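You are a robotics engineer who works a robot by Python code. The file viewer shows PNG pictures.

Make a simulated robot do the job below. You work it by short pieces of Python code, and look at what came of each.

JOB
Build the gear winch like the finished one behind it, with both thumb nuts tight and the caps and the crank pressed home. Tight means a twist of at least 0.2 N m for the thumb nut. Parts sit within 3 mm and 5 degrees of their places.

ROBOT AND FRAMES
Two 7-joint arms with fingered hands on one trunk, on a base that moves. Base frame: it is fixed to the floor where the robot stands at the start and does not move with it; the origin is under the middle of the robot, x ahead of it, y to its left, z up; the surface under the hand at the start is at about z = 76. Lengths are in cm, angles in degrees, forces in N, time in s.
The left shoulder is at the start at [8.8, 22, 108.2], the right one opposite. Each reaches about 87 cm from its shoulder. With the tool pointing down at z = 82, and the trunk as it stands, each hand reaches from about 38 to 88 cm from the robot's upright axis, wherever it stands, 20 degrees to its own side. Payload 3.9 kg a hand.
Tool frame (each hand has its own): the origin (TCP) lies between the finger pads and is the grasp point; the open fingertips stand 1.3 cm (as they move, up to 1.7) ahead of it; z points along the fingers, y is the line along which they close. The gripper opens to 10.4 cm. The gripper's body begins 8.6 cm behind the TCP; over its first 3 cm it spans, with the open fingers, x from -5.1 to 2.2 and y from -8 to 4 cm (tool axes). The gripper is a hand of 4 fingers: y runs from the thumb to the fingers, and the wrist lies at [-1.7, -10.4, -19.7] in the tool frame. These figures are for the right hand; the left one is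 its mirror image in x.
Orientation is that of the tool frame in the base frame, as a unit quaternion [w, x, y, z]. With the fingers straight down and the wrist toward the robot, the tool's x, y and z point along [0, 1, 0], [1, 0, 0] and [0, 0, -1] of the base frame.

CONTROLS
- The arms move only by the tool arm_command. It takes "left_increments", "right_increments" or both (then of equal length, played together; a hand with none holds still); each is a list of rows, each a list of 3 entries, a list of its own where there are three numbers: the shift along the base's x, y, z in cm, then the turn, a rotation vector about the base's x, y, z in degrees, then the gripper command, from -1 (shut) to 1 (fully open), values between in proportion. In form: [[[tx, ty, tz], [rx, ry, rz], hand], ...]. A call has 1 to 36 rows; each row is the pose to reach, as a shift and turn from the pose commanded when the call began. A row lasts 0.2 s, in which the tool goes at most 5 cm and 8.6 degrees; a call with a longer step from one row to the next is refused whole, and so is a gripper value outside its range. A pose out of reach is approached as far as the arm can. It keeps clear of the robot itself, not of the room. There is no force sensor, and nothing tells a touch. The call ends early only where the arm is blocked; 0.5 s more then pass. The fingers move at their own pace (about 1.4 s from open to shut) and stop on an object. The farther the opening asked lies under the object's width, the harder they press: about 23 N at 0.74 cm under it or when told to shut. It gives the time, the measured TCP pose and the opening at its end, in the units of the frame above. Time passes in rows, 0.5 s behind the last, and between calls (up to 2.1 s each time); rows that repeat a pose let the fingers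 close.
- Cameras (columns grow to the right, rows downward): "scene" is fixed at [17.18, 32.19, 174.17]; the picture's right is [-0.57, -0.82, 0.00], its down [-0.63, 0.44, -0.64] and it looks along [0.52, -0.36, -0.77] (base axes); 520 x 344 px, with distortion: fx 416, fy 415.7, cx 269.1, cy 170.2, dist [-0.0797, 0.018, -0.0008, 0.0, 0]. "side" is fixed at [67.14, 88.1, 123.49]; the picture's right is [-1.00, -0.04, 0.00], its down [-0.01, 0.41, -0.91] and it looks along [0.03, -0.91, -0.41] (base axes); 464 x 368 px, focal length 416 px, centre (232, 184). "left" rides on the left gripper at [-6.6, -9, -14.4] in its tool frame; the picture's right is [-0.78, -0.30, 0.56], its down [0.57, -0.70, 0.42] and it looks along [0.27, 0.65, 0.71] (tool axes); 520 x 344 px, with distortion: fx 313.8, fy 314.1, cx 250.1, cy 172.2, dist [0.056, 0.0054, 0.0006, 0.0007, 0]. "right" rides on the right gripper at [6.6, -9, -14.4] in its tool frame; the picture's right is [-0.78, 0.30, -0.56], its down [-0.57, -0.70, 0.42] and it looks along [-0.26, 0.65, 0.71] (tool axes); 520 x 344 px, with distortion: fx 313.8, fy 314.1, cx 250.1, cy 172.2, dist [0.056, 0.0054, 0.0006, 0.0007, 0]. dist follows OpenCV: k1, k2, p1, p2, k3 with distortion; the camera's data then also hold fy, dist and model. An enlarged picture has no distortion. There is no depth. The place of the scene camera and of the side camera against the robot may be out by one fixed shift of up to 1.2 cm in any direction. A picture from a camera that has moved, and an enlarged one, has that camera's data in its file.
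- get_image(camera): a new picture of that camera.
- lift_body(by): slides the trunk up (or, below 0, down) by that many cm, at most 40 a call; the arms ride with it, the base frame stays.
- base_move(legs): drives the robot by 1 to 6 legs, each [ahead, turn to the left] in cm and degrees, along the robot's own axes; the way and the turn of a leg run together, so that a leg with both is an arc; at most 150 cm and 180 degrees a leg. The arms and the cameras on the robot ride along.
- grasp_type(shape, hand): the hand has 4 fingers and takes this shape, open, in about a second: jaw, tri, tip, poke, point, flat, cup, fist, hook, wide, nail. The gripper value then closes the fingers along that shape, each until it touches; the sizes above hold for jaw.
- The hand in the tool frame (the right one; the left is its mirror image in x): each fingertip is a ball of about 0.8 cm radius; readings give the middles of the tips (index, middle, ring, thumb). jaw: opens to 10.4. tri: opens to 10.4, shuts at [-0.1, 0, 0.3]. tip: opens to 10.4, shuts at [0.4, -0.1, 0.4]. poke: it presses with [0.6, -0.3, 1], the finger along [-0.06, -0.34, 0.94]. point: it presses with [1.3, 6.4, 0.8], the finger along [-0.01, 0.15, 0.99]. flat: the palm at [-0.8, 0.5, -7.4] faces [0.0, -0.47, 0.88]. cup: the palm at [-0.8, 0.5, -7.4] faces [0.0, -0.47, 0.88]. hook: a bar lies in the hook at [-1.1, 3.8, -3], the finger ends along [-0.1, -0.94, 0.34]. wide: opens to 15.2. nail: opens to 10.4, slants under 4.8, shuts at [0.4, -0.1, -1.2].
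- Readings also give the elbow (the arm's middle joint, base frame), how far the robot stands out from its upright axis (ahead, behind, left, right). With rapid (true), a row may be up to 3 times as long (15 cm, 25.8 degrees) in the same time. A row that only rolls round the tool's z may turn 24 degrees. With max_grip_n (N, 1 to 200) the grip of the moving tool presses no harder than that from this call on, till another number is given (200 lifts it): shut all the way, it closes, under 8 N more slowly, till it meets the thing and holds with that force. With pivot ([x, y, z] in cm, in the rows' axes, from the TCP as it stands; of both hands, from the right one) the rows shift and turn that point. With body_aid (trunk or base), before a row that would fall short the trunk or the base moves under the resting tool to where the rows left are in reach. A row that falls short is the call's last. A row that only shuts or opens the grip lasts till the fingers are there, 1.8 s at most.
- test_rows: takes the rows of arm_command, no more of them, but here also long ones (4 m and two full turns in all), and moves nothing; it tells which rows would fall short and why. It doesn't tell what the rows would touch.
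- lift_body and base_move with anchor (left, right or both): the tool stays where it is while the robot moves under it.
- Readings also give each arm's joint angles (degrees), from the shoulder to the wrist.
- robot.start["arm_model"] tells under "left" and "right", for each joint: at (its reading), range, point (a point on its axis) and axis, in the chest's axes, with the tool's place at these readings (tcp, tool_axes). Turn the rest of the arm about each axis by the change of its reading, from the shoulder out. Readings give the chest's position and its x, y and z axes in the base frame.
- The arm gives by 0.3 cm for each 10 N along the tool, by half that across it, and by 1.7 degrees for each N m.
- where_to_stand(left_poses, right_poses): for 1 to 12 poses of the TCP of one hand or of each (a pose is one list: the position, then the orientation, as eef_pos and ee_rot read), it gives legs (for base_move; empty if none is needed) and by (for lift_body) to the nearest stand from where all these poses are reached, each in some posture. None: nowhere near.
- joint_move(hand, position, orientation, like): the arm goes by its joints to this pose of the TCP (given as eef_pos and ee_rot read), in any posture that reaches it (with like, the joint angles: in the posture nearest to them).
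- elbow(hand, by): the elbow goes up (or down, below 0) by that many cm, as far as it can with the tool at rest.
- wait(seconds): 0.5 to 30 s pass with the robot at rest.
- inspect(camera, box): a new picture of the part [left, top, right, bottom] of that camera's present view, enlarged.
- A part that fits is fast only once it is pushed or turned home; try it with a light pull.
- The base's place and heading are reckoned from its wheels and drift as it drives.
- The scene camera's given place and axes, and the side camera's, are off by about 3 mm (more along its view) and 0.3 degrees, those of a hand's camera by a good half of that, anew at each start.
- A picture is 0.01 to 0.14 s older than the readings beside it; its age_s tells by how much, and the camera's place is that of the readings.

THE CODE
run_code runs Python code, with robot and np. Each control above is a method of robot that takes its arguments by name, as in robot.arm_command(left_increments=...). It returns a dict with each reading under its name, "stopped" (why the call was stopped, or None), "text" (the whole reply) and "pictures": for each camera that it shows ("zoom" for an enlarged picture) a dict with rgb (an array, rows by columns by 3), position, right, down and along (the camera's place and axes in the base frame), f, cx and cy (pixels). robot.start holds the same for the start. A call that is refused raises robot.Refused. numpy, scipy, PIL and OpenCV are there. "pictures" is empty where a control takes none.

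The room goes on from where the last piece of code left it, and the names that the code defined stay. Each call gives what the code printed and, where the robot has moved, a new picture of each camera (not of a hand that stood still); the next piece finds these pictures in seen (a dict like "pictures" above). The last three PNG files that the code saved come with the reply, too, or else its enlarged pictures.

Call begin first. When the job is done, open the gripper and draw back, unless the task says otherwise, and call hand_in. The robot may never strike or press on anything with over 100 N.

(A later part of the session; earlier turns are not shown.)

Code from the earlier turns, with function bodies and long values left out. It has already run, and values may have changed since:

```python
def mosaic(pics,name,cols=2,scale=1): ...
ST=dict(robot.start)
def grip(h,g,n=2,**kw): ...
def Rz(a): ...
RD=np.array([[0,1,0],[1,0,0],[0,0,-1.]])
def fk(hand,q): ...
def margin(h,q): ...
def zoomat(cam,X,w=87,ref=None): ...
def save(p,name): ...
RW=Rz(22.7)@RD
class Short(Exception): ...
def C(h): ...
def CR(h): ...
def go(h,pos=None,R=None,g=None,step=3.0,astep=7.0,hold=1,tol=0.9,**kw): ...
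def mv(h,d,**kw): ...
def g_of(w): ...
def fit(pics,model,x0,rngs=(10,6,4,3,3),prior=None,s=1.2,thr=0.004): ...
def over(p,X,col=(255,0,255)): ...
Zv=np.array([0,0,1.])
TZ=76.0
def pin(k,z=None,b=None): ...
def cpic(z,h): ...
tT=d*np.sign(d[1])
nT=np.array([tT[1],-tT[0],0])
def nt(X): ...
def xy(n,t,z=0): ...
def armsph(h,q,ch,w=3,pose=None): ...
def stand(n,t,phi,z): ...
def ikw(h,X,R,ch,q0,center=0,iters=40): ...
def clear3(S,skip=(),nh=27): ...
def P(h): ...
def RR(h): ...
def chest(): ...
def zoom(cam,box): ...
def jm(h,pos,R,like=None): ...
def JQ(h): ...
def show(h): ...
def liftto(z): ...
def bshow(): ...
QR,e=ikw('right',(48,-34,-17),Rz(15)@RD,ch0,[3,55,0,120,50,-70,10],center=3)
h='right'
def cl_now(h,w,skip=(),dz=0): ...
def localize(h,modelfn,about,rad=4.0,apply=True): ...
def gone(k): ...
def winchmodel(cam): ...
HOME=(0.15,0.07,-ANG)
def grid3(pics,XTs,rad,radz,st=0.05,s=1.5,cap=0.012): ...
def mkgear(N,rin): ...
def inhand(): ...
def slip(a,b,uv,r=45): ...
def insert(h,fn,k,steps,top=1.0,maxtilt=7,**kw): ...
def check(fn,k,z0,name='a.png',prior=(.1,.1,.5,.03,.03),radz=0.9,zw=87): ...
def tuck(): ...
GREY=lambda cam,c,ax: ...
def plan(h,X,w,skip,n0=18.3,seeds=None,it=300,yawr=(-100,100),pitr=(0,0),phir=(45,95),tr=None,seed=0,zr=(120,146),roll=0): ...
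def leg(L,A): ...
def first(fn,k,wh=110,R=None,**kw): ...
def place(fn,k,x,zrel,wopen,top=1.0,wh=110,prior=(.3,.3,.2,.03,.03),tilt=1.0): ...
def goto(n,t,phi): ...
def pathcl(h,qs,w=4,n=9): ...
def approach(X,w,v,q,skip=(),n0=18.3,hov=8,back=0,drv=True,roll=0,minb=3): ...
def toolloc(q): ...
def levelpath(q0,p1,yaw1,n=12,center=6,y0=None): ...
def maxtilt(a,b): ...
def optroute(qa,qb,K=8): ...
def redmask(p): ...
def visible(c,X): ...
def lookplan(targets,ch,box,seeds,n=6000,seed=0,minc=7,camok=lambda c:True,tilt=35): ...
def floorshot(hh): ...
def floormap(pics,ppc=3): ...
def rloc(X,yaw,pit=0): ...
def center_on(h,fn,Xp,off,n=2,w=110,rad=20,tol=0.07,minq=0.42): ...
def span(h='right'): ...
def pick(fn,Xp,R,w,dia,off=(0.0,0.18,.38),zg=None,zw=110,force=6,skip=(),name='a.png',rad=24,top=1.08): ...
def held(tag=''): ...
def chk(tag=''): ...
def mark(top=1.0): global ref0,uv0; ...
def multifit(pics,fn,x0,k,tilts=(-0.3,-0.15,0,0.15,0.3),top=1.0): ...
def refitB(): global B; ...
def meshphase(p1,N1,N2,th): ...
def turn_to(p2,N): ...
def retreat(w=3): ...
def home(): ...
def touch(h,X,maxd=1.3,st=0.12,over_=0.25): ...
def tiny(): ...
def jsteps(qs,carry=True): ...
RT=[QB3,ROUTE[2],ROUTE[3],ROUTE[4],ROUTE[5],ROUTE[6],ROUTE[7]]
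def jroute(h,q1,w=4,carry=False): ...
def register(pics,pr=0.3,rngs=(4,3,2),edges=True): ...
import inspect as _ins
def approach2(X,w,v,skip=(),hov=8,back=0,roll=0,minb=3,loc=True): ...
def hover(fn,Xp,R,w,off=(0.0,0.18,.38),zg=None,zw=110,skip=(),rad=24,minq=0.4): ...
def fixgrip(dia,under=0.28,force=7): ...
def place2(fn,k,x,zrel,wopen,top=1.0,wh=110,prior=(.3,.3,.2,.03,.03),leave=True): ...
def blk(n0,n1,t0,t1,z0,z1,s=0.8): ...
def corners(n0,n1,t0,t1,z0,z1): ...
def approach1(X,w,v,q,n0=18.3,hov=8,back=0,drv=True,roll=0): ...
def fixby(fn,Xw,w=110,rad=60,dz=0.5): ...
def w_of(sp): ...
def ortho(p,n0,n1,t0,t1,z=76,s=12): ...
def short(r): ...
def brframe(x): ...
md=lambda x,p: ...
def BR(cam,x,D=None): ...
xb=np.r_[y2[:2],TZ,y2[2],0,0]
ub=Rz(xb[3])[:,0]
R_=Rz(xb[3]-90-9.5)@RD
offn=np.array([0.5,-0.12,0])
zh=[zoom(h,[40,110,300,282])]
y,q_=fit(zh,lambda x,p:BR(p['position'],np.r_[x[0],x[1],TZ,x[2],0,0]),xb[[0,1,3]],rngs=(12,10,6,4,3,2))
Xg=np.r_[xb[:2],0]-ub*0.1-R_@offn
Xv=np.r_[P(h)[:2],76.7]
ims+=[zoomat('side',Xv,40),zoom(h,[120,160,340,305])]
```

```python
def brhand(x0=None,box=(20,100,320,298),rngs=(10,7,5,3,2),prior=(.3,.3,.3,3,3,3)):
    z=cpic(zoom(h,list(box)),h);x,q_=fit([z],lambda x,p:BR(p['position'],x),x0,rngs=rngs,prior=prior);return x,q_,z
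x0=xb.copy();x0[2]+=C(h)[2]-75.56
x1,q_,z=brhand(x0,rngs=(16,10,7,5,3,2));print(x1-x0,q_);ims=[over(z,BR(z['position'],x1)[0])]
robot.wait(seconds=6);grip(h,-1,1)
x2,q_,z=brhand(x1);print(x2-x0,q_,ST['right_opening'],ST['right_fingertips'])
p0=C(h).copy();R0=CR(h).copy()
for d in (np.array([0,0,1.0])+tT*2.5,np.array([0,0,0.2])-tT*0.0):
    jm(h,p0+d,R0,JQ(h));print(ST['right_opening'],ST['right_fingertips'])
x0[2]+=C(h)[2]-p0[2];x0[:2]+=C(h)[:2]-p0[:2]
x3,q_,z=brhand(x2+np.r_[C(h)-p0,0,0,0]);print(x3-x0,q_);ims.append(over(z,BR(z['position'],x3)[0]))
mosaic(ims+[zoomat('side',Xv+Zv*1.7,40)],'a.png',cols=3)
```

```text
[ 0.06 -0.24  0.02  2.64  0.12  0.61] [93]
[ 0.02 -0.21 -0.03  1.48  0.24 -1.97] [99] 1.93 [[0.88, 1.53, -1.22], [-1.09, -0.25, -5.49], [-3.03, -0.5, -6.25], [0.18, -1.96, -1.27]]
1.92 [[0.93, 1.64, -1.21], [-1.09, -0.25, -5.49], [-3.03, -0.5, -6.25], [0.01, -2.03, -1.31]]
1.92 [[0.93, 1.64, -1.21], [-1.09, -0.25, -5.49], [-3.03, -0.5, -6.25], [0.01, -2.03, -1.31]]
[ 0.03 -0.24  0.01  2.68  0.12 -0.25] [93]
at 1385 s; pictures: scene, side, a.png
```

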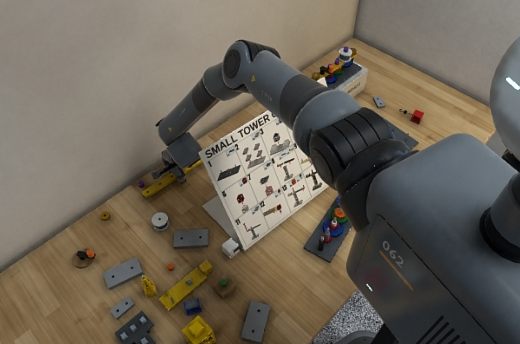

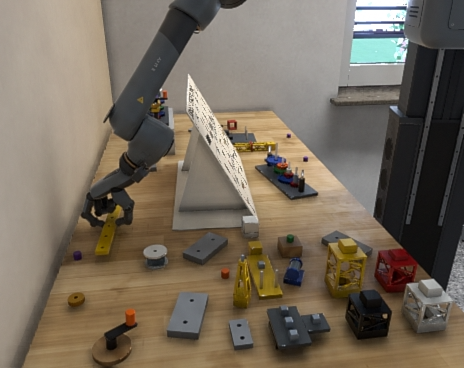

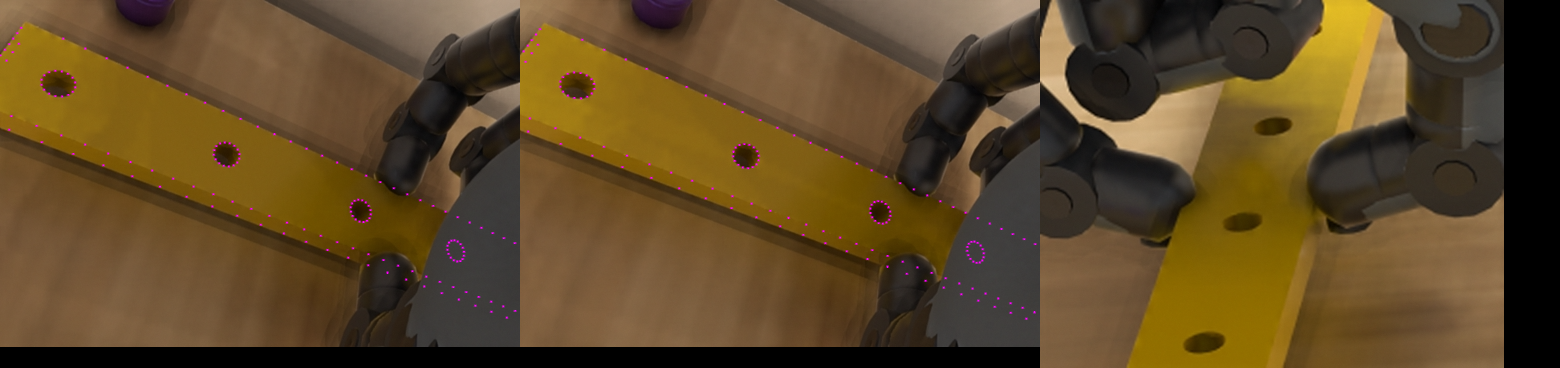

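```python
XSb=xy(49,-7,75.7)
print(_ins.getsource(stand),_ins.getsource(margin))
for cz in (129.2,122):
  ch=stand(HOME[0],HOME[1],HOME[2],cz);q0,e=ikw(h,XSb,Rz(15)@RD,ch,QR);print(cz,q0.round(0),e)
  for sg in (1,-1):
    qq=q0.copy()
    for yw in np.arange(15,15+sg*136,sg*15):
        qq,e=ikw(h,XSb,Rz(yw)@RD,ch,qq);c=clear3(armsph(h,qq,ch,6))
        if abs(yw)>=60: print('  ',yw,qq.round(0),round(e,2),round(margin(h,qq)),c)
tiny()
```

```text
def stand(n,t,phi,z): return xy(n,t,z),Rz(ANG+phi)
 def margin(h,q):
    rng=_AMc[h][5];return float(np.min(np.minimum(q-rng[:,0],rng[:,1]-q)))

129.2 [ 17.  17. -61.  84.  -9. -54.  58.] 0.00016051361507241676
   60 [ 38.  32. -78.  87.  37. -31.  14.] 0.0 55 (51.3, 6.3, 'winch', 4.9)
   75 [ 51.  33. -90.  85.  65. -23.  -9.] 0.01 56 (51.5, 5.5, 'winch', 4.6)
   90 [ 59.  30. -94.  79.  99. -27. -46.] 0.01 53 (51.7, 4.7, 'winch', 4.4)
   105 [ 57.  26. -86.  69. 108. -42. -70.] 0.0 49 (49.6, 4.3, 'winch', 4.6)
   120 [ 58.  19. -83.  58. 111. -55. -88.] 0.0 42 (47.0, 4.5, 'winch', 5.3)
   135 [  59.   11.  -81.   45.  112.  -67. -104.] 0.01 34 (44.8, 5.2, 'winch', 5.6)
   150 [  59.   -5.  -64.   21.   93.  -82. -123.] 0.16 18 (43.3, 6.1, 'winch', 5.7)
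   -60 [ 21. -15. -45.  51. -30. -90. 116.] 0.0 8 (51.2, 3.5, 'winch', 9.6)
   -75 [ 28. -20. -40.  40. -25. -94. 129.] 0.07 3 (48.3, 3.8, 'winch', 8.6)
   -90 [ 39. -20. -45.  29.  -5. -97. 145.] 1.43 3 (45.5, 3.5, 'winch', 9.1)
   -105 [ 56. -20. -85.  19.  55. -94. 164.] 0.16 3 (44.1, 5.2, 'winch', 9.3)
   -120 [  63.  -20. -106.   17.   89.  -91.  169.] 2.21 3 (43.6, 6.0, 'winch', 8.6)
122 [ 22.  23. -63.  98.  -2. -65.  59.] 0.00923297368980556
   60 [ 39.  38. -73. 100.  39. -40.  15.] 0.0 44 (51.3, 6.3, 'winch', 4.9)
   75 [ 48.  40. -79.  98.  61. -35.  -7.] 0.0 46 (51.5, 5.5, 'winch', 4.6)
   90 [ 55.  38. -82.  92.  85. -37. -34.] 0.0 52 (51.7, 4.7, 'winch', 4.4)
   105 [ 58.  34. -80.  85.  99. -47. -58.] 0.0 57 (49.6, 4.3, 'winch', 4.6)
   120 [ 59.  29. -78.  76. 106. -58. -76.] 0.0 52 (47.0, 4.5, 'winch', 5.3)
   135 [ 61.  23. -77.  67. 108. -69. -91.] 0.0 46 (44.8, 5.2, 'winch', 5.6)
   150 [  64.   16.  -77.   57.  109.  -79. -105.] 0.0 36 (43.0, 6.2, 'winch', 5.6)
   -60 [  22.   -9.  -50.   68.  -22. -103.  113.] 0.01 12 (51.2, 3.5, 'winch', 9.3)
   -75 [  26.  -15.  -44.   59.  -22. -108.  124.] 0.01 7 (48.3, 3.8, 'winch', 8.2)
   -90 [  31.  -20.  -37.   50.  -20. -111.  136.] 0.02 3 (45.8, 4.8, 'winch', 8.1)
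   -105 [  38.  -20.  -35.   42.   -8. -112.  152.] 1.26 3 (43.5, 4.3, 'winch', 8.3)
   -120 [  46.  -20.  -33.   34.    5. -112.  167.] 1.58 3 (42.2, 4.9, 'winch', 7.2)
at 1385 s; pictures: t.png
```

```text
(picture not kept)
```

```python
mv(h,[0,0,75.45-C(h)[2]],step=0.5,hold=2);print(P(h),ST['right_opening'])
grip(h,g_of(2.7),3);print(ST['right_opening'],ST['right_fingertips'])
grip(h,g_of(1.75),5,max_grip_n=7);print(P(h),ST['right_opening'],ST['right_fingertips'])
za=zoomat('side',Xv,40)
mv(h,[0,0,1.8],step=0.6,hold=3);print(P(h),ST['right_opening'],ST['right_fingertips'])
x0=xb.copy();x0[2]+=C(h)[2]-75.56;x0[3]+=2
x1,q_,z=brhand(x0,rngs=(16,10,7,5,3,2));print(x1-x0,q_)
mosaic([za,zoomat('side',Xv+Zv*1.7,40),over(z,BR(z['position'],x1)[0])],'a.png',cols=3)
```

```text
[95.55 11.6  75.6 ] 1.94
2.84 [[0.91, 1.94, -1.26], [-1.09, -0.25, -5.49], [-3.03, -0.5, -6.25], [-0.02, -2.29, -1.4]]
[95.52 11.6  75.61] 1.95 [[0.9, 1.62, -1.21], [-1.1, -0.27, -5.29], [-2.95, -0.58, -6.13], [0.02, -1.85, -1.3]]
[95.49 11.64 77.28] 1.89 [[0.9, 1.62, -1.21], [-1.14, -0.16, -5.74], [-2.99, -0.41, -6.3], [0.02, -1.85, -1.3]]
[ 0.05 -0.27  0.01  2.59 -0.12 -0.12] [88]
at 1391 s; pictures: scene, side, a.png
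```

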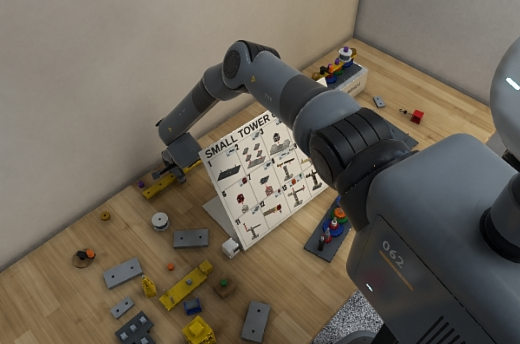

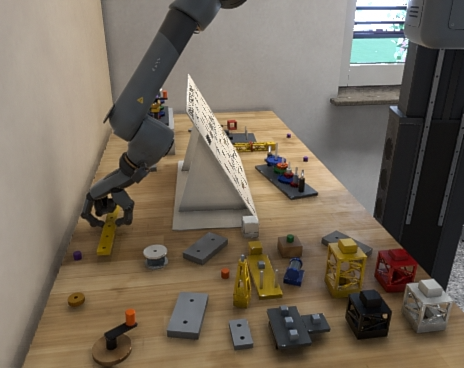

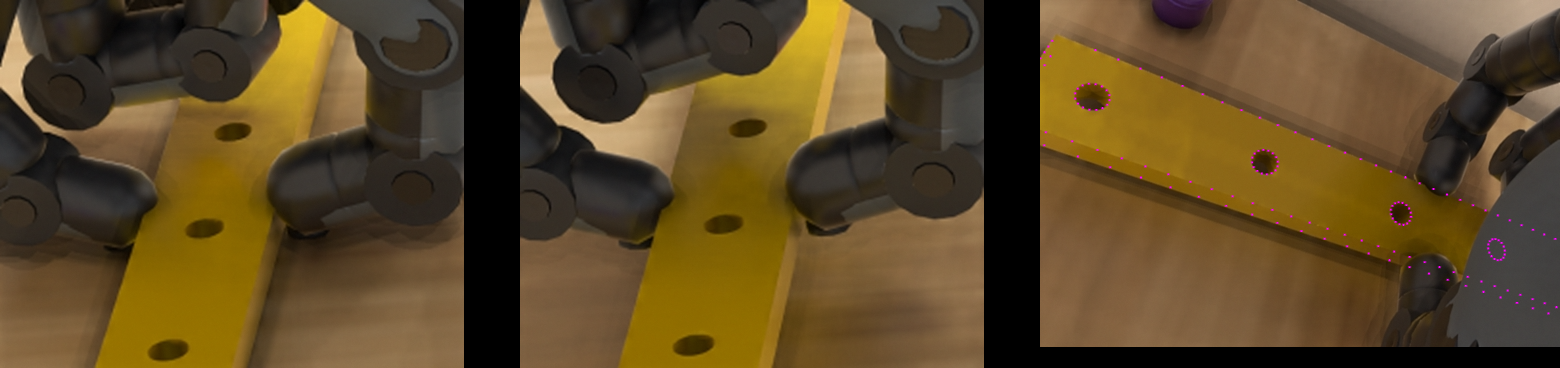

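```python
p0=C(h).copy();R0=CR(h).copy()
mv(h,[0,0,1.5]);mv(h,tT*3-nT*1,step=3);mv(h,-tT*3+nT*1,step=3);jm(h,p0+[0,0,3]-nT*1,Rz(8)@R0,JQ(h));jm(h,p0+[0,0,0.3],R0,JQ(h));go(h,p0,R0,hold=2)
x2,q_,z=brhand(x1);print(x2-x1,q_,ST['right_opening'])
BH=(CR(h).T@(x2[:3]-C(h)),CR(h).T@brframe(x2)[1]);print(BH)
c,Rc=chest();c=c.copy();c[2]=148
for qq in RT+[QR]:
    p,R,_,_=fk(h,qq);p=c+Rc@p;R=Rc@R;E=[p+R@(BH[0]+BH[1][:,0]*s) for s in(-11.2,11.2)]
    print(nt(p).round(0),round(p[2]),[nt(e).round(0).tolist() for e in E],[((e-c)@Rc).round(0).tolist() for e in E])
save(over(z,BR(z['position'],x2)[0]),'a.png')
```

```text
[ 0.05  0.2  -0.13  2.31  7.52 -0.19] [57] 1.89
(array([ 0.53, -0.04, -0.32]), array([[ 0.95, -0.28, -0.13],
       [-0.28, -0.96,  0.03],
       [-0.13,  0.01, -0.99]]))
[ 85. -22.] 117 [[75.0, -24.0], [96.0, -20.0]] [[-1.0, -58.0, -32.0], [8.0, -79.0, -29.0]]
[71. -7.] 117 [[65.0, 2.0], [77.0, -17.0]] [[21.0, -43.0, -32.0], [6.0, -59.0, -29.0]]
[67.  4.] 117 [[66.0, 14.0], [68.0, -8.0]] [[33.0, -41.0, -32.0], [12.0, -48.0, -29.0]]
[64. 13.] 117 [[67.0, 23.0], [59.0, 3.0]] [[42.0, -40.0, -32.0], [20.0, -37.0, -29.0]]
[60. 21.] 117 [[67.0, 29.0], [52.0, 12.0]] [[48.0, -38.0, -32.0], [28.0, -28.0, -29.0]]
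[59. 26.] 117 [[67.0, 32.0], [49.0, 19.0]] [[51.0, -38.0, -32.0], [34.0, -23.0, -29.0]]
[58. 29.] 119 [[68.0, 34.0], [48.0, 24.0]] [[53.0, -37.0, -30.0], [38.0, -21.0, -27.0]]
[63. 30.] 131 [[73.0, 33.0], [52.0, 27.0]] [[54.0, -43.0, -18.0], [42.0, -24.0, -15.0]]
at 1395 s; pictures: scene, side, a.png
```

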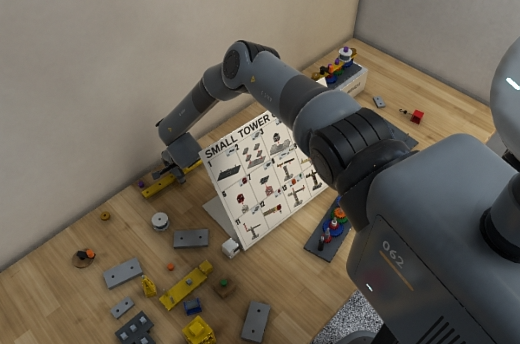

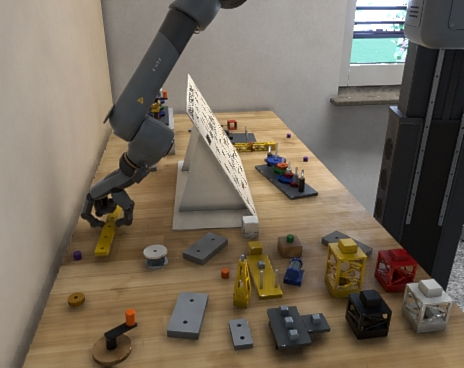

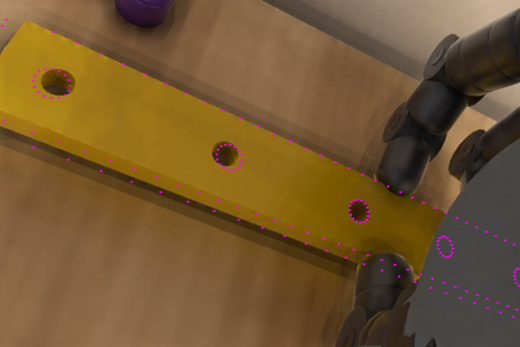

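```python
def brfit(pics,x0,prior=(.3,.3,.3,3,2,2),dy=(-3,-1.5,0,1.5,3),dp=(0,),rngs=(7,5,3,2)):
    res=[]
    for a in dy:
        for b in dp:
            x,q_=fit(pics,lambda x,p:BR(p['position'],x),np.array(x0)+[0,0,0,a,b,0],rngs=rngs,prior=prior);res.append((sum(q_),x,q_))
    r=max(res,key=lambda r:r[0]);return r[1],r[2]
x2,q_=brfit([z],x1,dp=(-2,0,2));print(x2-x1,q_)
BH=(CR(h).T@(x2[:3]-C(h)),CR(h).T@brframe(x2)[1]);print(BH)
mosaic([over(z,BR(z['position'],x2)[0]),zoomat('side',Xv+Zv*1.7,100),zoomat('scene',P(h),100)],'a.png',cols=3)
```

```text
[ 0.    0.06 -0.03 -2.39  0.22 -0.51] [98]
(array([ 0.39, -0.07, -0.43]), array([[ 0.98, -0.2 , -0.  ],
       [-0.2 , -0.98, -0.01],
       [-0.  ,  0.01, -1.  ]]))
at 1395 s; pictures: a.png
```

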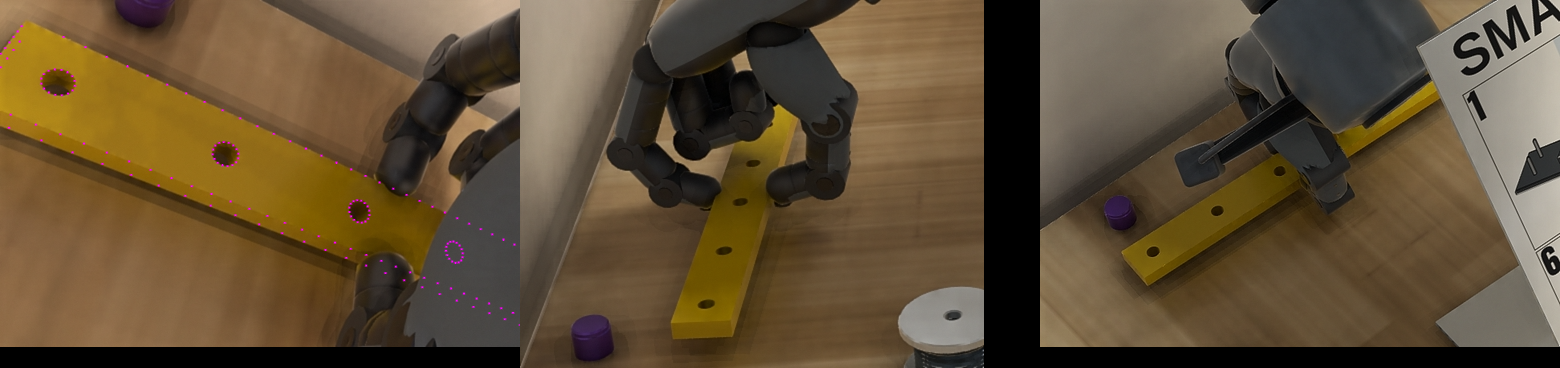

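```python
def brpred():
    R=CR(h)@BH[1];u=R[:,0];return np.r_[C(h)+CR(h)@BH[0],np.degrees(np.arctan2(u[1],u[0])),np.degrees(np.arcsin(u[2])),np.degrees(np.arcsin(R[2,1]))]
def brset(x):
    global BH;BH=(CR(h).T@(x[:3]-C(h)),CR(h).T@brframe(x)[1])
def brchk(tag=''):
    x0=brpred();z=cpic(zoom(h,[20,100,320,298]),h);x,q_=brfit([z],x0,dy=(-2.4,0,2.4))
    if q_[0]<70: x,q_=brfit([z],x0,dy=(-5,-2.5,0,2.5,5),dp=(-4,0,4))
    print(' ',tag,(x-x0).round(1),q_,ST['right_opening'],end=';');brchk.o=over(z,BR(z['position'],x)[0])
    if q_[0]<55 or abs(x[4])>8 or ST['right_opening']<1.7: save(brchk.o,'a.png');raise Short('bridge hold changed')
    brset(x)
chk0=chk;chk=brchk
gone('bridge')
mv(h,[0,0,8],step=1.0);chk('up');show(h)
liftto(148);chk('lift');X=C(h);X[2]=114;go(h,X,step=2);X-=nT*max(0,X@nT-92);go(h,X,step=2);chk('top');show(h)
jroute(h,QR,carry=True);liftto(135);chk('QR');save(brchk.o,'a.png')
```

```text
up [ 0.   0.  -0.  -0.1 -0.1 -0.4] [102] 1.89;right [95.5  11.62 85.36] nt [95.99 -6.38] open 1.89 J [-12, 103, -53, 75, -115, 24, -75]
  lift [ 0.  -0.   0.   1.7  0.1  2.4] [101] 1.96;  top [-0.  -0.   0.  -0.2 -0.3 -0. ] [97] 1.96;right [ 91.46  11.08 113.96] nt [91.92 -6.15] open 1.96 J [-16, 130, -57, 97, -105, 17, -68]
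  j0 [ 0.   0.   0.  -0.5  0.1 -0.5] [100] 1.98;  j1 [-0.   0.  -0.1  1.6  0.3 -1.6] [104] 1.94;  j2 [ 0.   0.   0.   0.  -0.2  0.9] [94] 1.95;  j3 [-0.   0.  -0.1  0.2  0.8 -0.8] [93] 1.95;  j4 [-0.  -0.1  0.  -3.1 -0.9 -0.1] [94] 1.95;  j5 [ 0.  -0.   0.  -0.2 -0.  -0.2] [94] 1.95;  j6 [ 0.   0.  -0.   1.8  0.2  0.6] [92] 1.96;  j7 [ 0.   0.  -0.   0.4  0.3  1. ] [90] 1.96;  QR [-0.   0.  -0.   0.   0.  -0.7] [98] 1.96;
at 1418 s; pictures: scene, right, left, side, a.png
```

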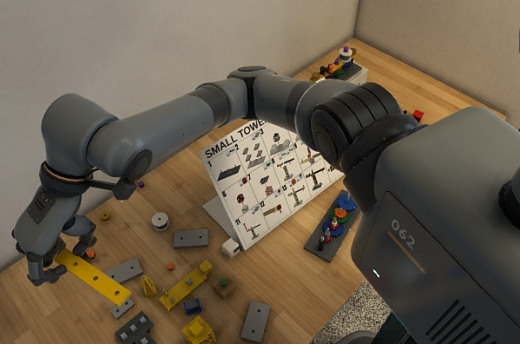

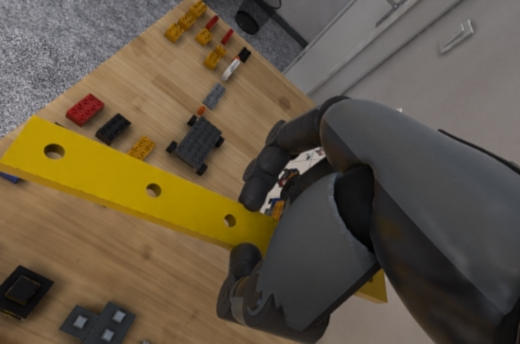

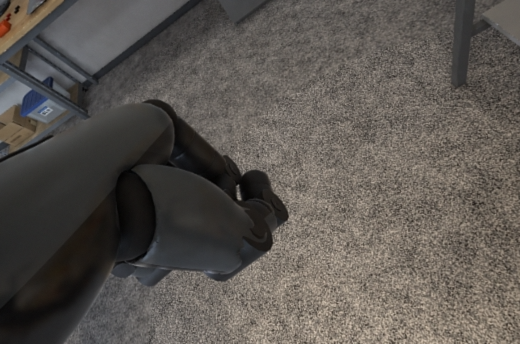

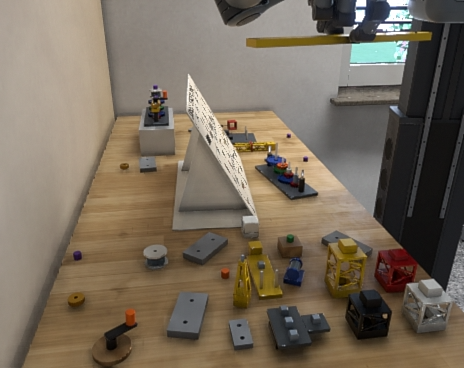

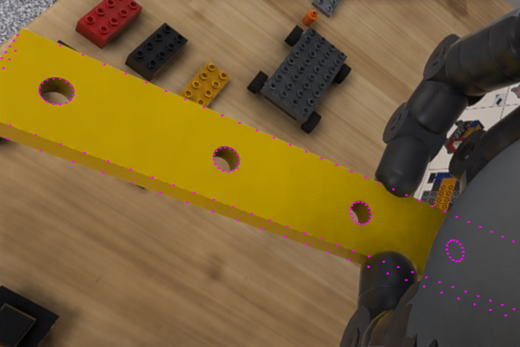

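```python
goto(*HOME);chk('home');liftto(129.2);go(h,[50,-29,104],RW,step=2,astep=4);chk()
try: o=localize(h,winchmodel,pin(2),rad=5)
except Short as e: print(e)
bshow();go(h,[51,-26,95],RW,hold=2,step=2);o=localize(h,winchmodel,pin(2),rad=2);chk();save(o,'a.png');show(h)
```

```text
base nt [ 0.04 -1.16] phi -11.1 chest z 135.0
  home [ 0.  -0.   0.  -0.1 -0.   1.1] [88] 1.96;   [ 0.  -0.   0.  -0.1 -0.3 -0.2] [95] 1.96; loc [0.1  0.19 0.9 ] ratio 1.04 [130]
unsure
base nt [ 0.04 -1.16] phi -11.1 chest z 129.4
 loc [0.17 0.22 1.12] ratio 1.23 [201]
   [ 0.   0.  -0.  -0.   0.2 -1.1] [94] 1.96;right [ 50.68 -26.12  95.07] nt [ 44.93 -35.11] open 1.96 J [1, 53, -20, 124, 39, -62, 18]
at 1431 s; pictures: scene, right, left, side, a.png
```

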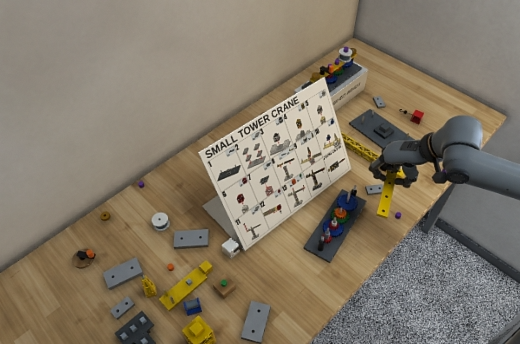

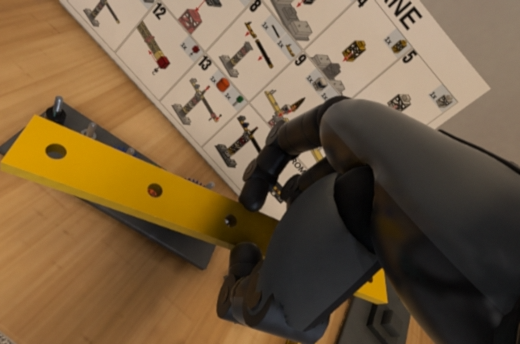

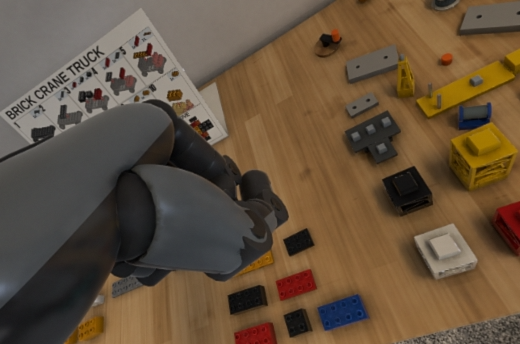

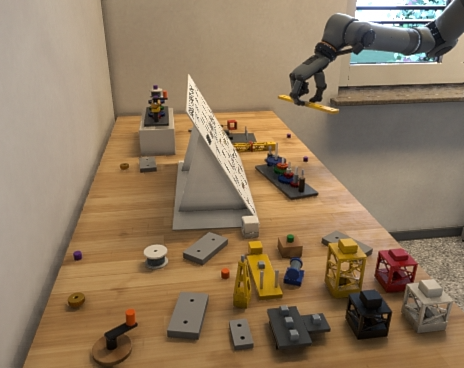

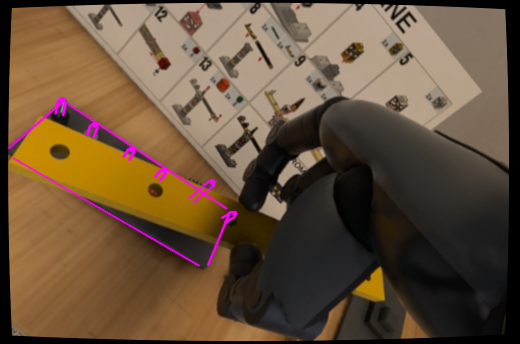

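```python
XSb=xy(48.5,-7.3,92)
go(h,XSb,Rz(30)@RD,step=2,astep=4);liftto(126);go(h,XSb,Rz(80)@RD,step=2,astep=4);show(h);go(h,XSb,Rz(132)@RD,step=2,astep=4);show(h);chk()
x=brpred();u=brframe(x)[1][:,0];print(x,[nt(x[:3]+u*s).round(1) for s in(-11,11)],cl_now(h,7,(),-16.4))
go(h,np.r_[XSb[:2],80],step=1.5,hold=2);show(h);chk()
x=brpred();zs=[zoomat('side',x[:3],130),zoomat('scene',x[:3],130)]
x3,q_=brfit(zs,x,prior=(1,1,.5,3,2,2),rngs=(10,7,5,3,2),dy=(0,));print(x3-x,q_)
mosaic([over(p,BR(p['position'],x3)[0]) for p in zs],'a.png',cols=2,scale=1.4)
```

```text
right [49.14  1.94 91.84] nt [48.64 -7.25] open 1.92 J [35, 33, -49, 110, 60, -68, -18]
right [49.23  1.9  91.87] nt [48.72 -7.31] open 1.92 J [51, 25, -50, 88, 91, -88, -72]
   [-0.1 -0.  -0.3 -0.9  2.6 -7.8] [98] 1.92;[  48.76    1.63   92.15 -125.92    2.99   -8.11] [array([56.2,  0.1]), array([ 40.2, -15. ])] (45.7, 4.4, 'winch', 5.4)
right [49.17  1.97 79.96] nt [48.68 -7.22] open 1.92 J [47, 17, -56, 71, 85, -80, -86]
   [ 0.  -0.   0.  -0.7 -1.4 -1. ] [92] 1.92;[ 0.04 -0.22 -0.51  1.44 -1.17 -1.92] [119, 159]
at 1444 s; pictures: scene, right, left, side, a.png
```

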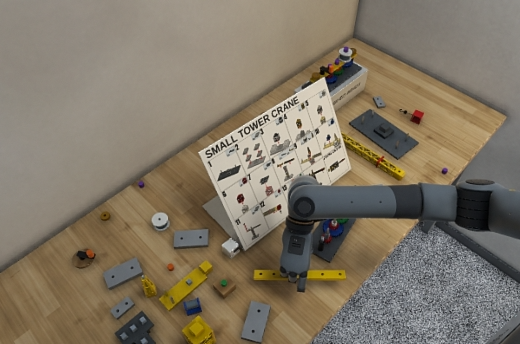

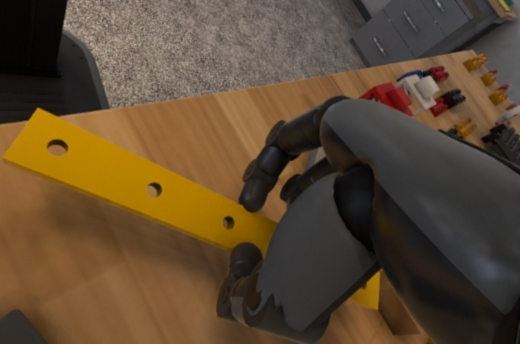

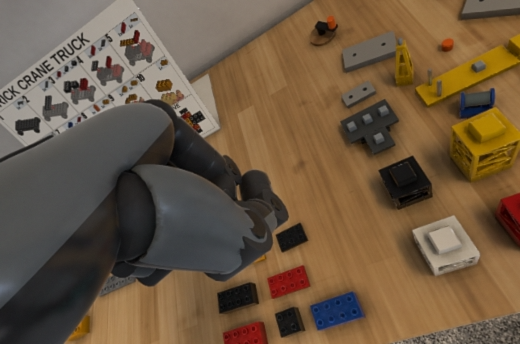

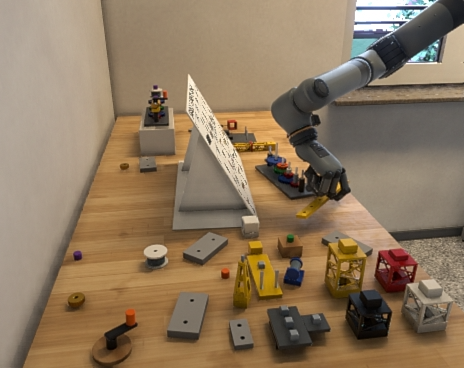

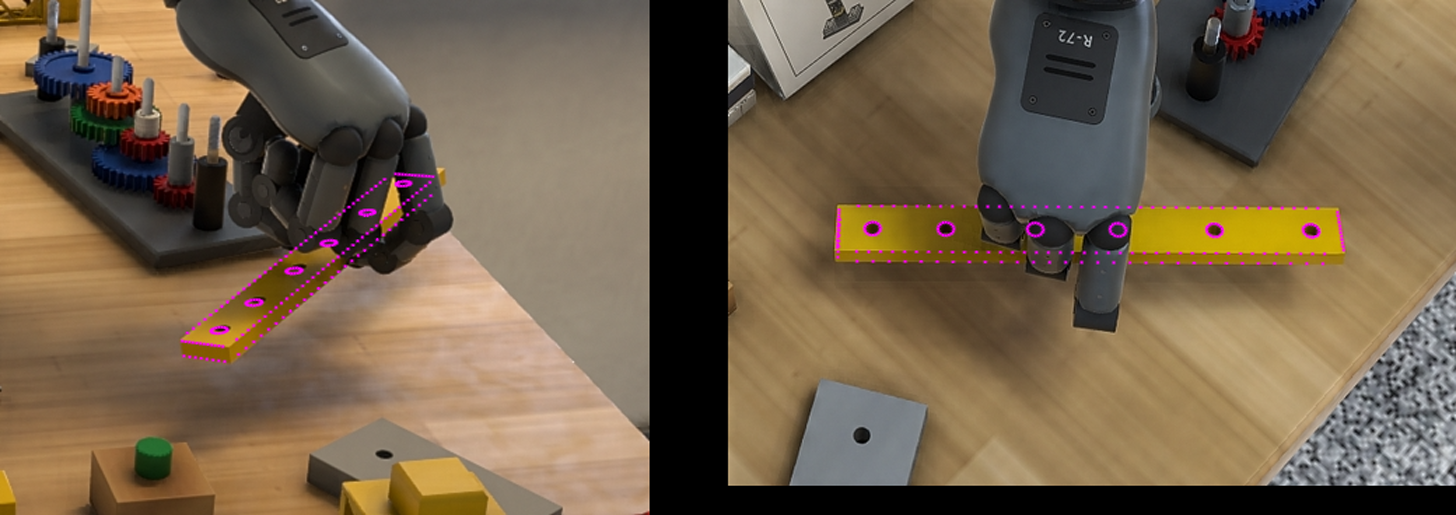

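```python
print(x3)
mv(h,[0,0,-(x3[2]-76.45)],step=0.8,hold=1);print(P(h));ims=[zoomat('side',np.r_[x3[:2],77],70)]
mv(h,[0,0,-0.4],step=0.2,hold=2);print(P(h),C(h));ims.append(zoomat('side',np.r_[x3[:2],77],70))
grip(h,g_of(3.4),4);mv(h,[0,0,7],step=1.0)
x=np.r_[x3[:2],TZ,x3[3],0,0];zs=[zoomat('side',x[:3],130),zoomat('scene',x[:3],130)]
y,q_=fit(zs,lambda x,p:BR(p['position'],np.r_[x[0],x[1],TZ,x[2],0,0]),x[[0,1,3]],rngs=(12,10,6,4,3,2));print(y,q_);xb=np.r_[y[:2],TZ,y[2],0,0]
mosaic(ims+[over(p,BR(p['position'],xb)[0]) for p in zs],'a.png',cols=2,scale=1.2)
```

```text
[  48.82    1.4    79.68 -125.22    0.46  -11.06]
[49.12  1.92 76.63]
[49.14  1.87 76.35] [49.01  1.87 76.37]
[  48.7     1.56 -126.17] [109, 190]
at 1450 s; pictures: scene, right, side, a.png
```

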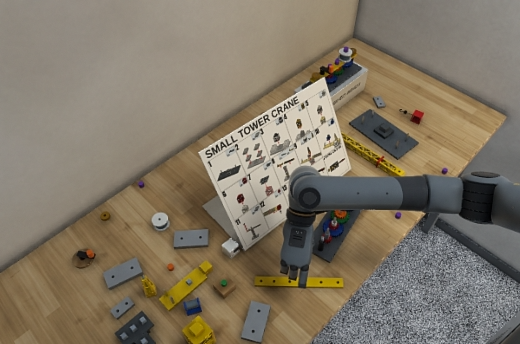

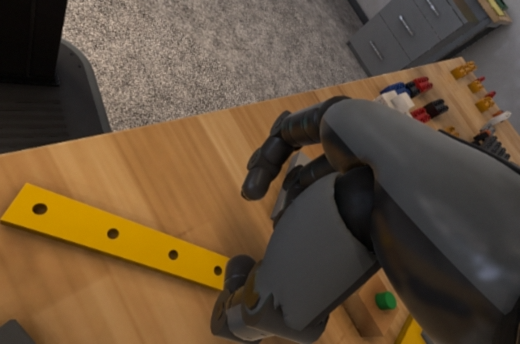

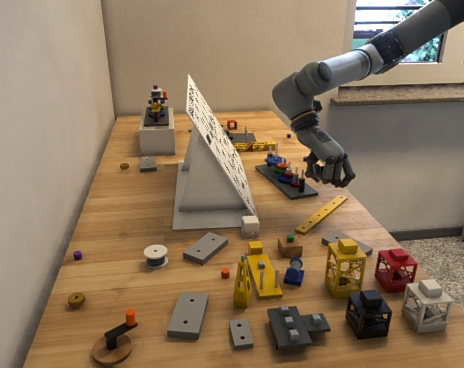

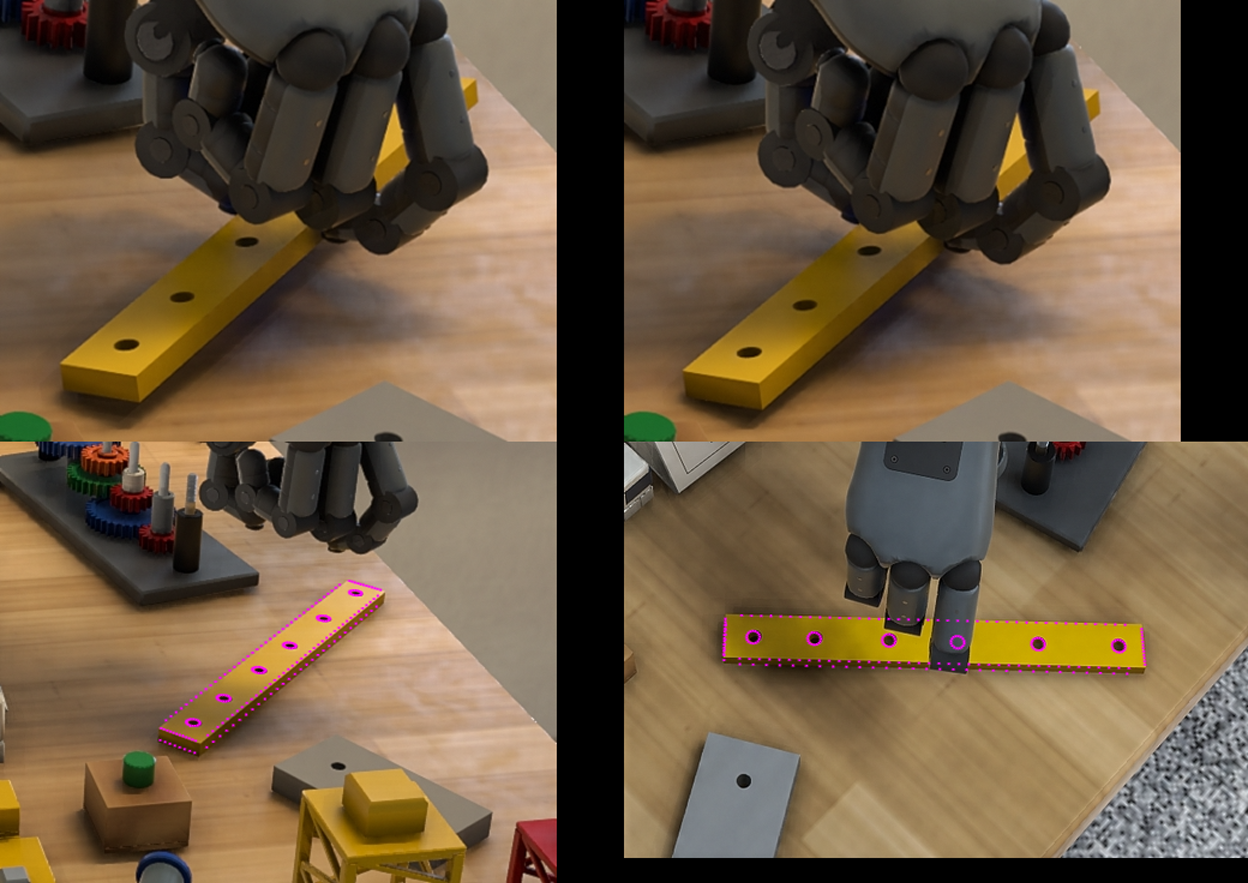

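```python
go(h,np.r_[C(h)[:2],91],step=2);go(h,[48,-2,93],Rz(40)@RD);show(h)
psi=xb[3]+90-12;R_=Rz(psi)@RD;ub=Rz(xb[3])[:,0];offn=np.array([0.45,-0.1,0]);Xg=np.r_[xb[:2],0]-ub*0.1-R_@offn
qq,e=ikw(h,np.r_[Xg[:2],75.5],R_,chest(),[20,-5,-50,65,-22,-95,105]);print(qq,e,margin(h,qq),clear3(armsph(h,qq,chest(),7)))
go(h,np.r_[Xg[:2],88],Rz(-10)@RD);go(h,np.r_[Xg[:2],84],R_,g=g_of(3.4));show(h)
go(h,np.r_[Xg[:2],78.5],R_,step=1.2,hold=2);show(h)
zh=[zoom(h,[20,110,320,308])]
y,q_=fit(zh,lambda x,p:BR(p['position'],np.r_[x[0],x[1],TZ,x[2],0,0]),xb[[0,1,3]],rngs=(16,12,10,6,4,3,2));print(y-xb[[0,1,3]],q_)
save(over(zh[0],BR(zh[0]['position'],np.r_[y[:2],TZ,y[2],0,0])[0]),'a.png')
```

```text
right [48.02 -1.97 92.92] nt [ 46.81 -10.88] open 3.41 J [23, 34, -49, 123, 26, -73, 26]
[ 16.97  -5.45 -54.87  69.26 -25.03 -92.73 106.1 ] 0.002267889457720201 17.55284360402628 (53.8, 2.8, 'winch', 10.2)
right [48.5   1.32 83.97] nt [47.9  -7.74] open 3.41 J [22, -1, -57, 84, -19, -107, 103]
right [48.52  1.33 78.42] nt [47.92 -7.73] open 3.41 J [20, -2, -58, 76, -19, -99, 107]
[ 0.22  0.06 -0.9 ] [125]
at 1460 s; pictures: scene, right, side, a.png
```

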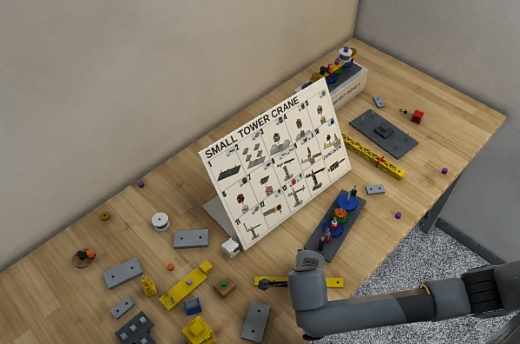

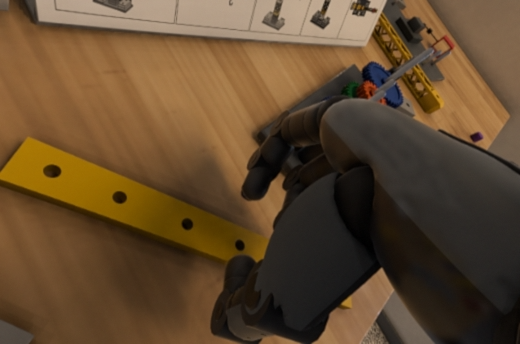

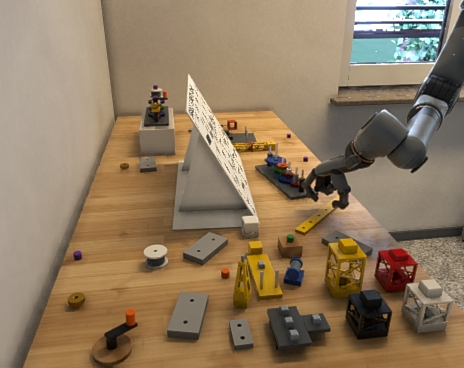

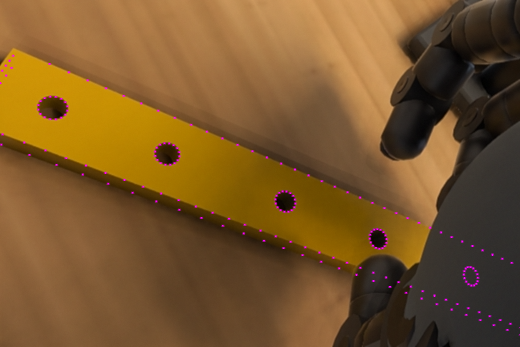

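```python
xb[[0,1,3]]=y;ub=Rz(xb[3])[:,0];R_=Rz(xb[3]+90-12)@RD;Xg=np.r_[xb[:2],0]-ub*0.1-R_@offn
def feel(z0,n=9,st=0.11,thr=0.17):
    go(h,np.r_[C(h)[:2],z0],step=0.7,hold=2);l0=[P(h)[2]-C(h)[2]];L=[]
    for i in range(n):
        mv(h,[0,0,-st],hold=1);l=P(h)[2]-C(h)[2];L.append((round(C(h)[2],2),round(l,2)))
        if i<2: l0.append(l)
        elif l-np.mean(l0)>thr and l>0.1: break
    print(' feel',np.round(l0,2),np.array(L).tolist())
go(h,np.r_[Xg[:2],77.5],R_,step=0.7,hold=1);feel(76.15)
Xv=np.r_[xb[:2],76.7];za=zoomat('side',Xv,45);zt=P(h)[2]
grip(h,g_of(2.7),2,max_grip_n=7);grip(h,g_of(1.75),5,max_grip_n=7);print(P(h),ST['right_opening'],ST['right_fingertips'])
zb=zoomat('side',Xv,45)
mv(h,[0,0,2.0],step=0.5,hold=3);print(P(h),ST['right_opening'],ST['right_fingertips'])
x0=xb.copy();x0[2]+=C(h)[2]-zt;brset(x0);chk()
x=brpred();zs=[zoomat('side',x[:3],130),zoomat('scene',x[:3],130)]
x3,q_=brfit(zs,x,prior=(1,1,.5,3,2,3),rngs=(10,7,5,3,2),dy=(0,));print(x3,x3-x,q_)
mosaic([za,zb,zoomat('side',Xv+Zv*1.8,45),brchk.o]+[over(p,BR(p['position'],x3)[0]) for p in zs],'a.png',cols=3)
```

```text
feel [-0.17  0.    0.02] [[76.04, 0.0], [75.93, 0.02], [75.82, 0.22]]
[48.65  1.34 76.09] 2.0 [[0.9, 1.62, -1.15], [-1.04, -0.24, -5.44], [-3.09, -0.68, -6.26], [0.0, -1.87, -1.31]]
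[48.71  1.39 77.72] 1.78 [[0.94, 1.49, -1.16], [-1.17, -0.3, -5.35], [-3.0, -0.63, -6.04], [0.09, -1.9, -1.22]]
   [-0.1 -0.1  0.  -1.3 -1.3  2.6] [121] 1.78;[  48.65    1.6    77.62 -127.06   -0.99    3.76] [-0.14  0.12 -0.21  1.3   0.29  1.17] [177, 95]
at 1468 s; pictures: scene, right, side, a.png
```

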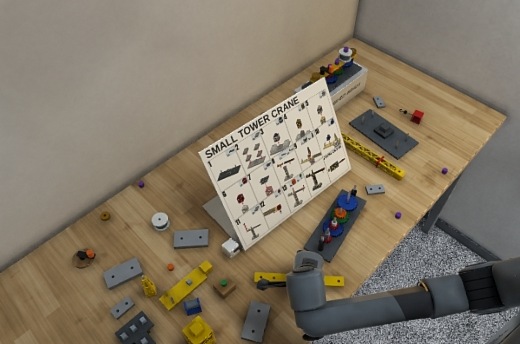

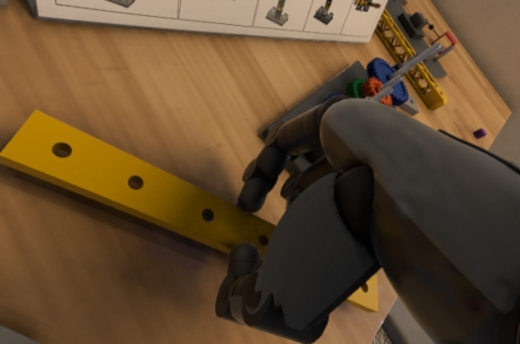

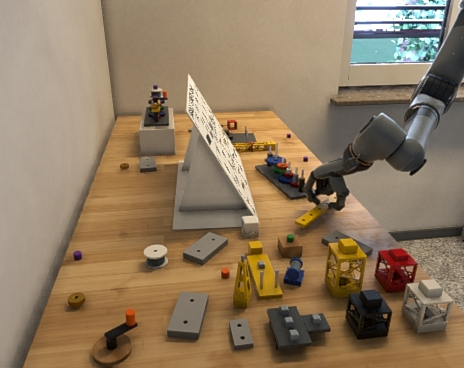

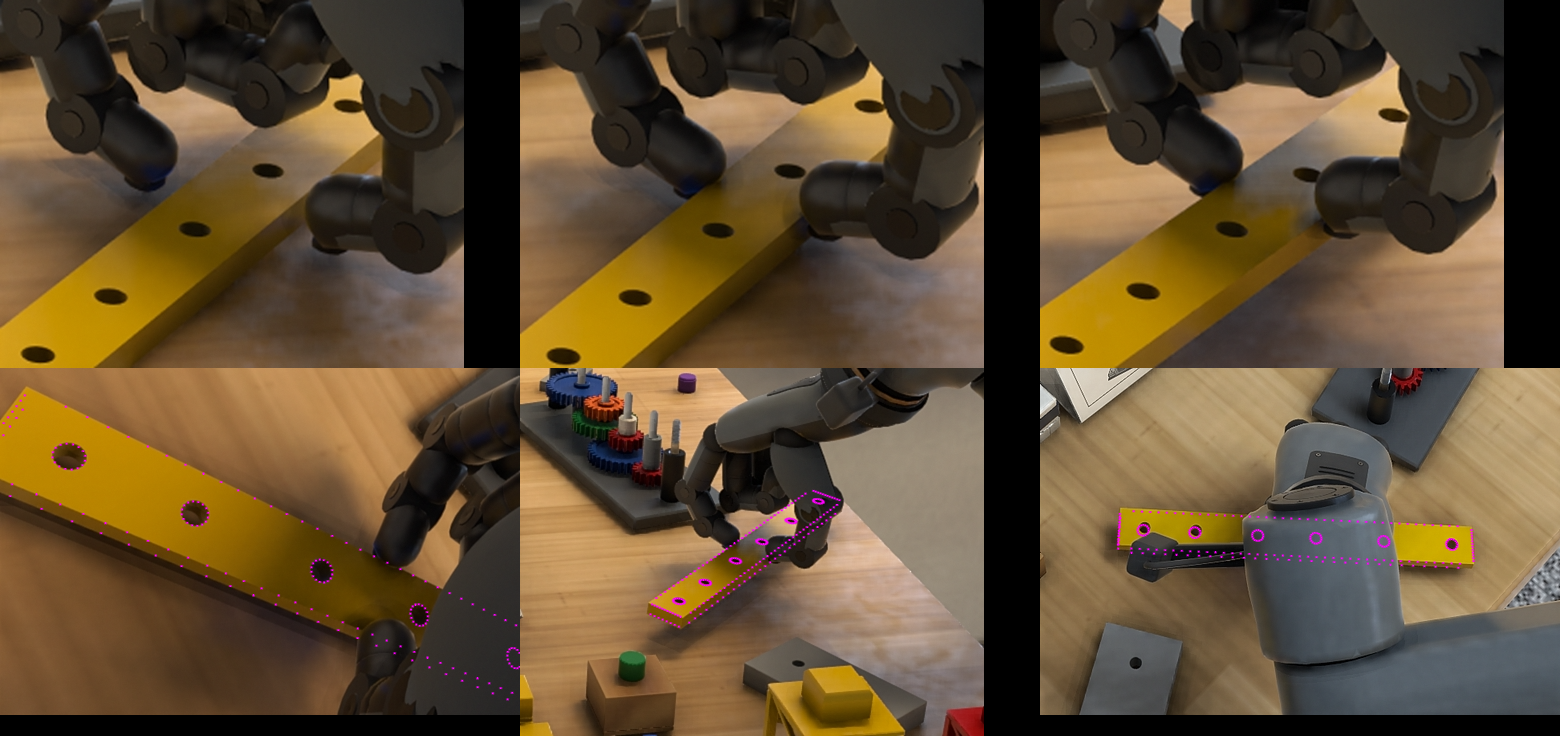

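```python
mv(h,[0,0,76.0-C(h)[2]],step=0.5,hold=2);grip(h,g_of(3.2),4);print(P(h),RR(h)[:,2],ST['right_fingertips']);ims=[]
for i in range(5):
    mv(h,[0,0,-0.12],hold=2);print(round(C(h)[2],2),P(h).round(2),ST['right_fingertips'][0],ST['right_fingertips'][3])
    if i in(0,2,4) or P(h)[2]-C(h)[2]>0.4: ims.append(zoomat('side',Xv,40))
    if P(h)[2]-C(h)[2]>0.4: break
mosaic(ims,'a.png',cols=3)
```

```text
[48.86  1.44 75.94] [ 0.  0. -1.] [[0.84, 2.31, -1.21], [-1.05, -0.28, -4.57], [-2.95, -0.69, -5.37], [-0.03, -2.48, -1.31]]
75.88 [48.6   1.47 75.93] [0.84, 2.31, -1.21] [-0.03, -2.48, -1.31]
75.76 [48.72  1.46 75.88] [0.84, 2.31, -1.21] [-0.03, -2.48, -1.31]
75.64 [48.67  1.44 75.63] [0.84, 2.31, -1.21] [-0.03, -2.48, -1.31]
75.52 [48.74  1.35 75.53] [0.84, 2.31, -1.21] [-0.03, -2.48, -1.31]
75.4 [48.77  1.33 75.5 ] [0.99, 2.22, -1.16] [-0.05, -2.51, -1.37]
at 1475 s; pictures: scene, right, side, a.png
```

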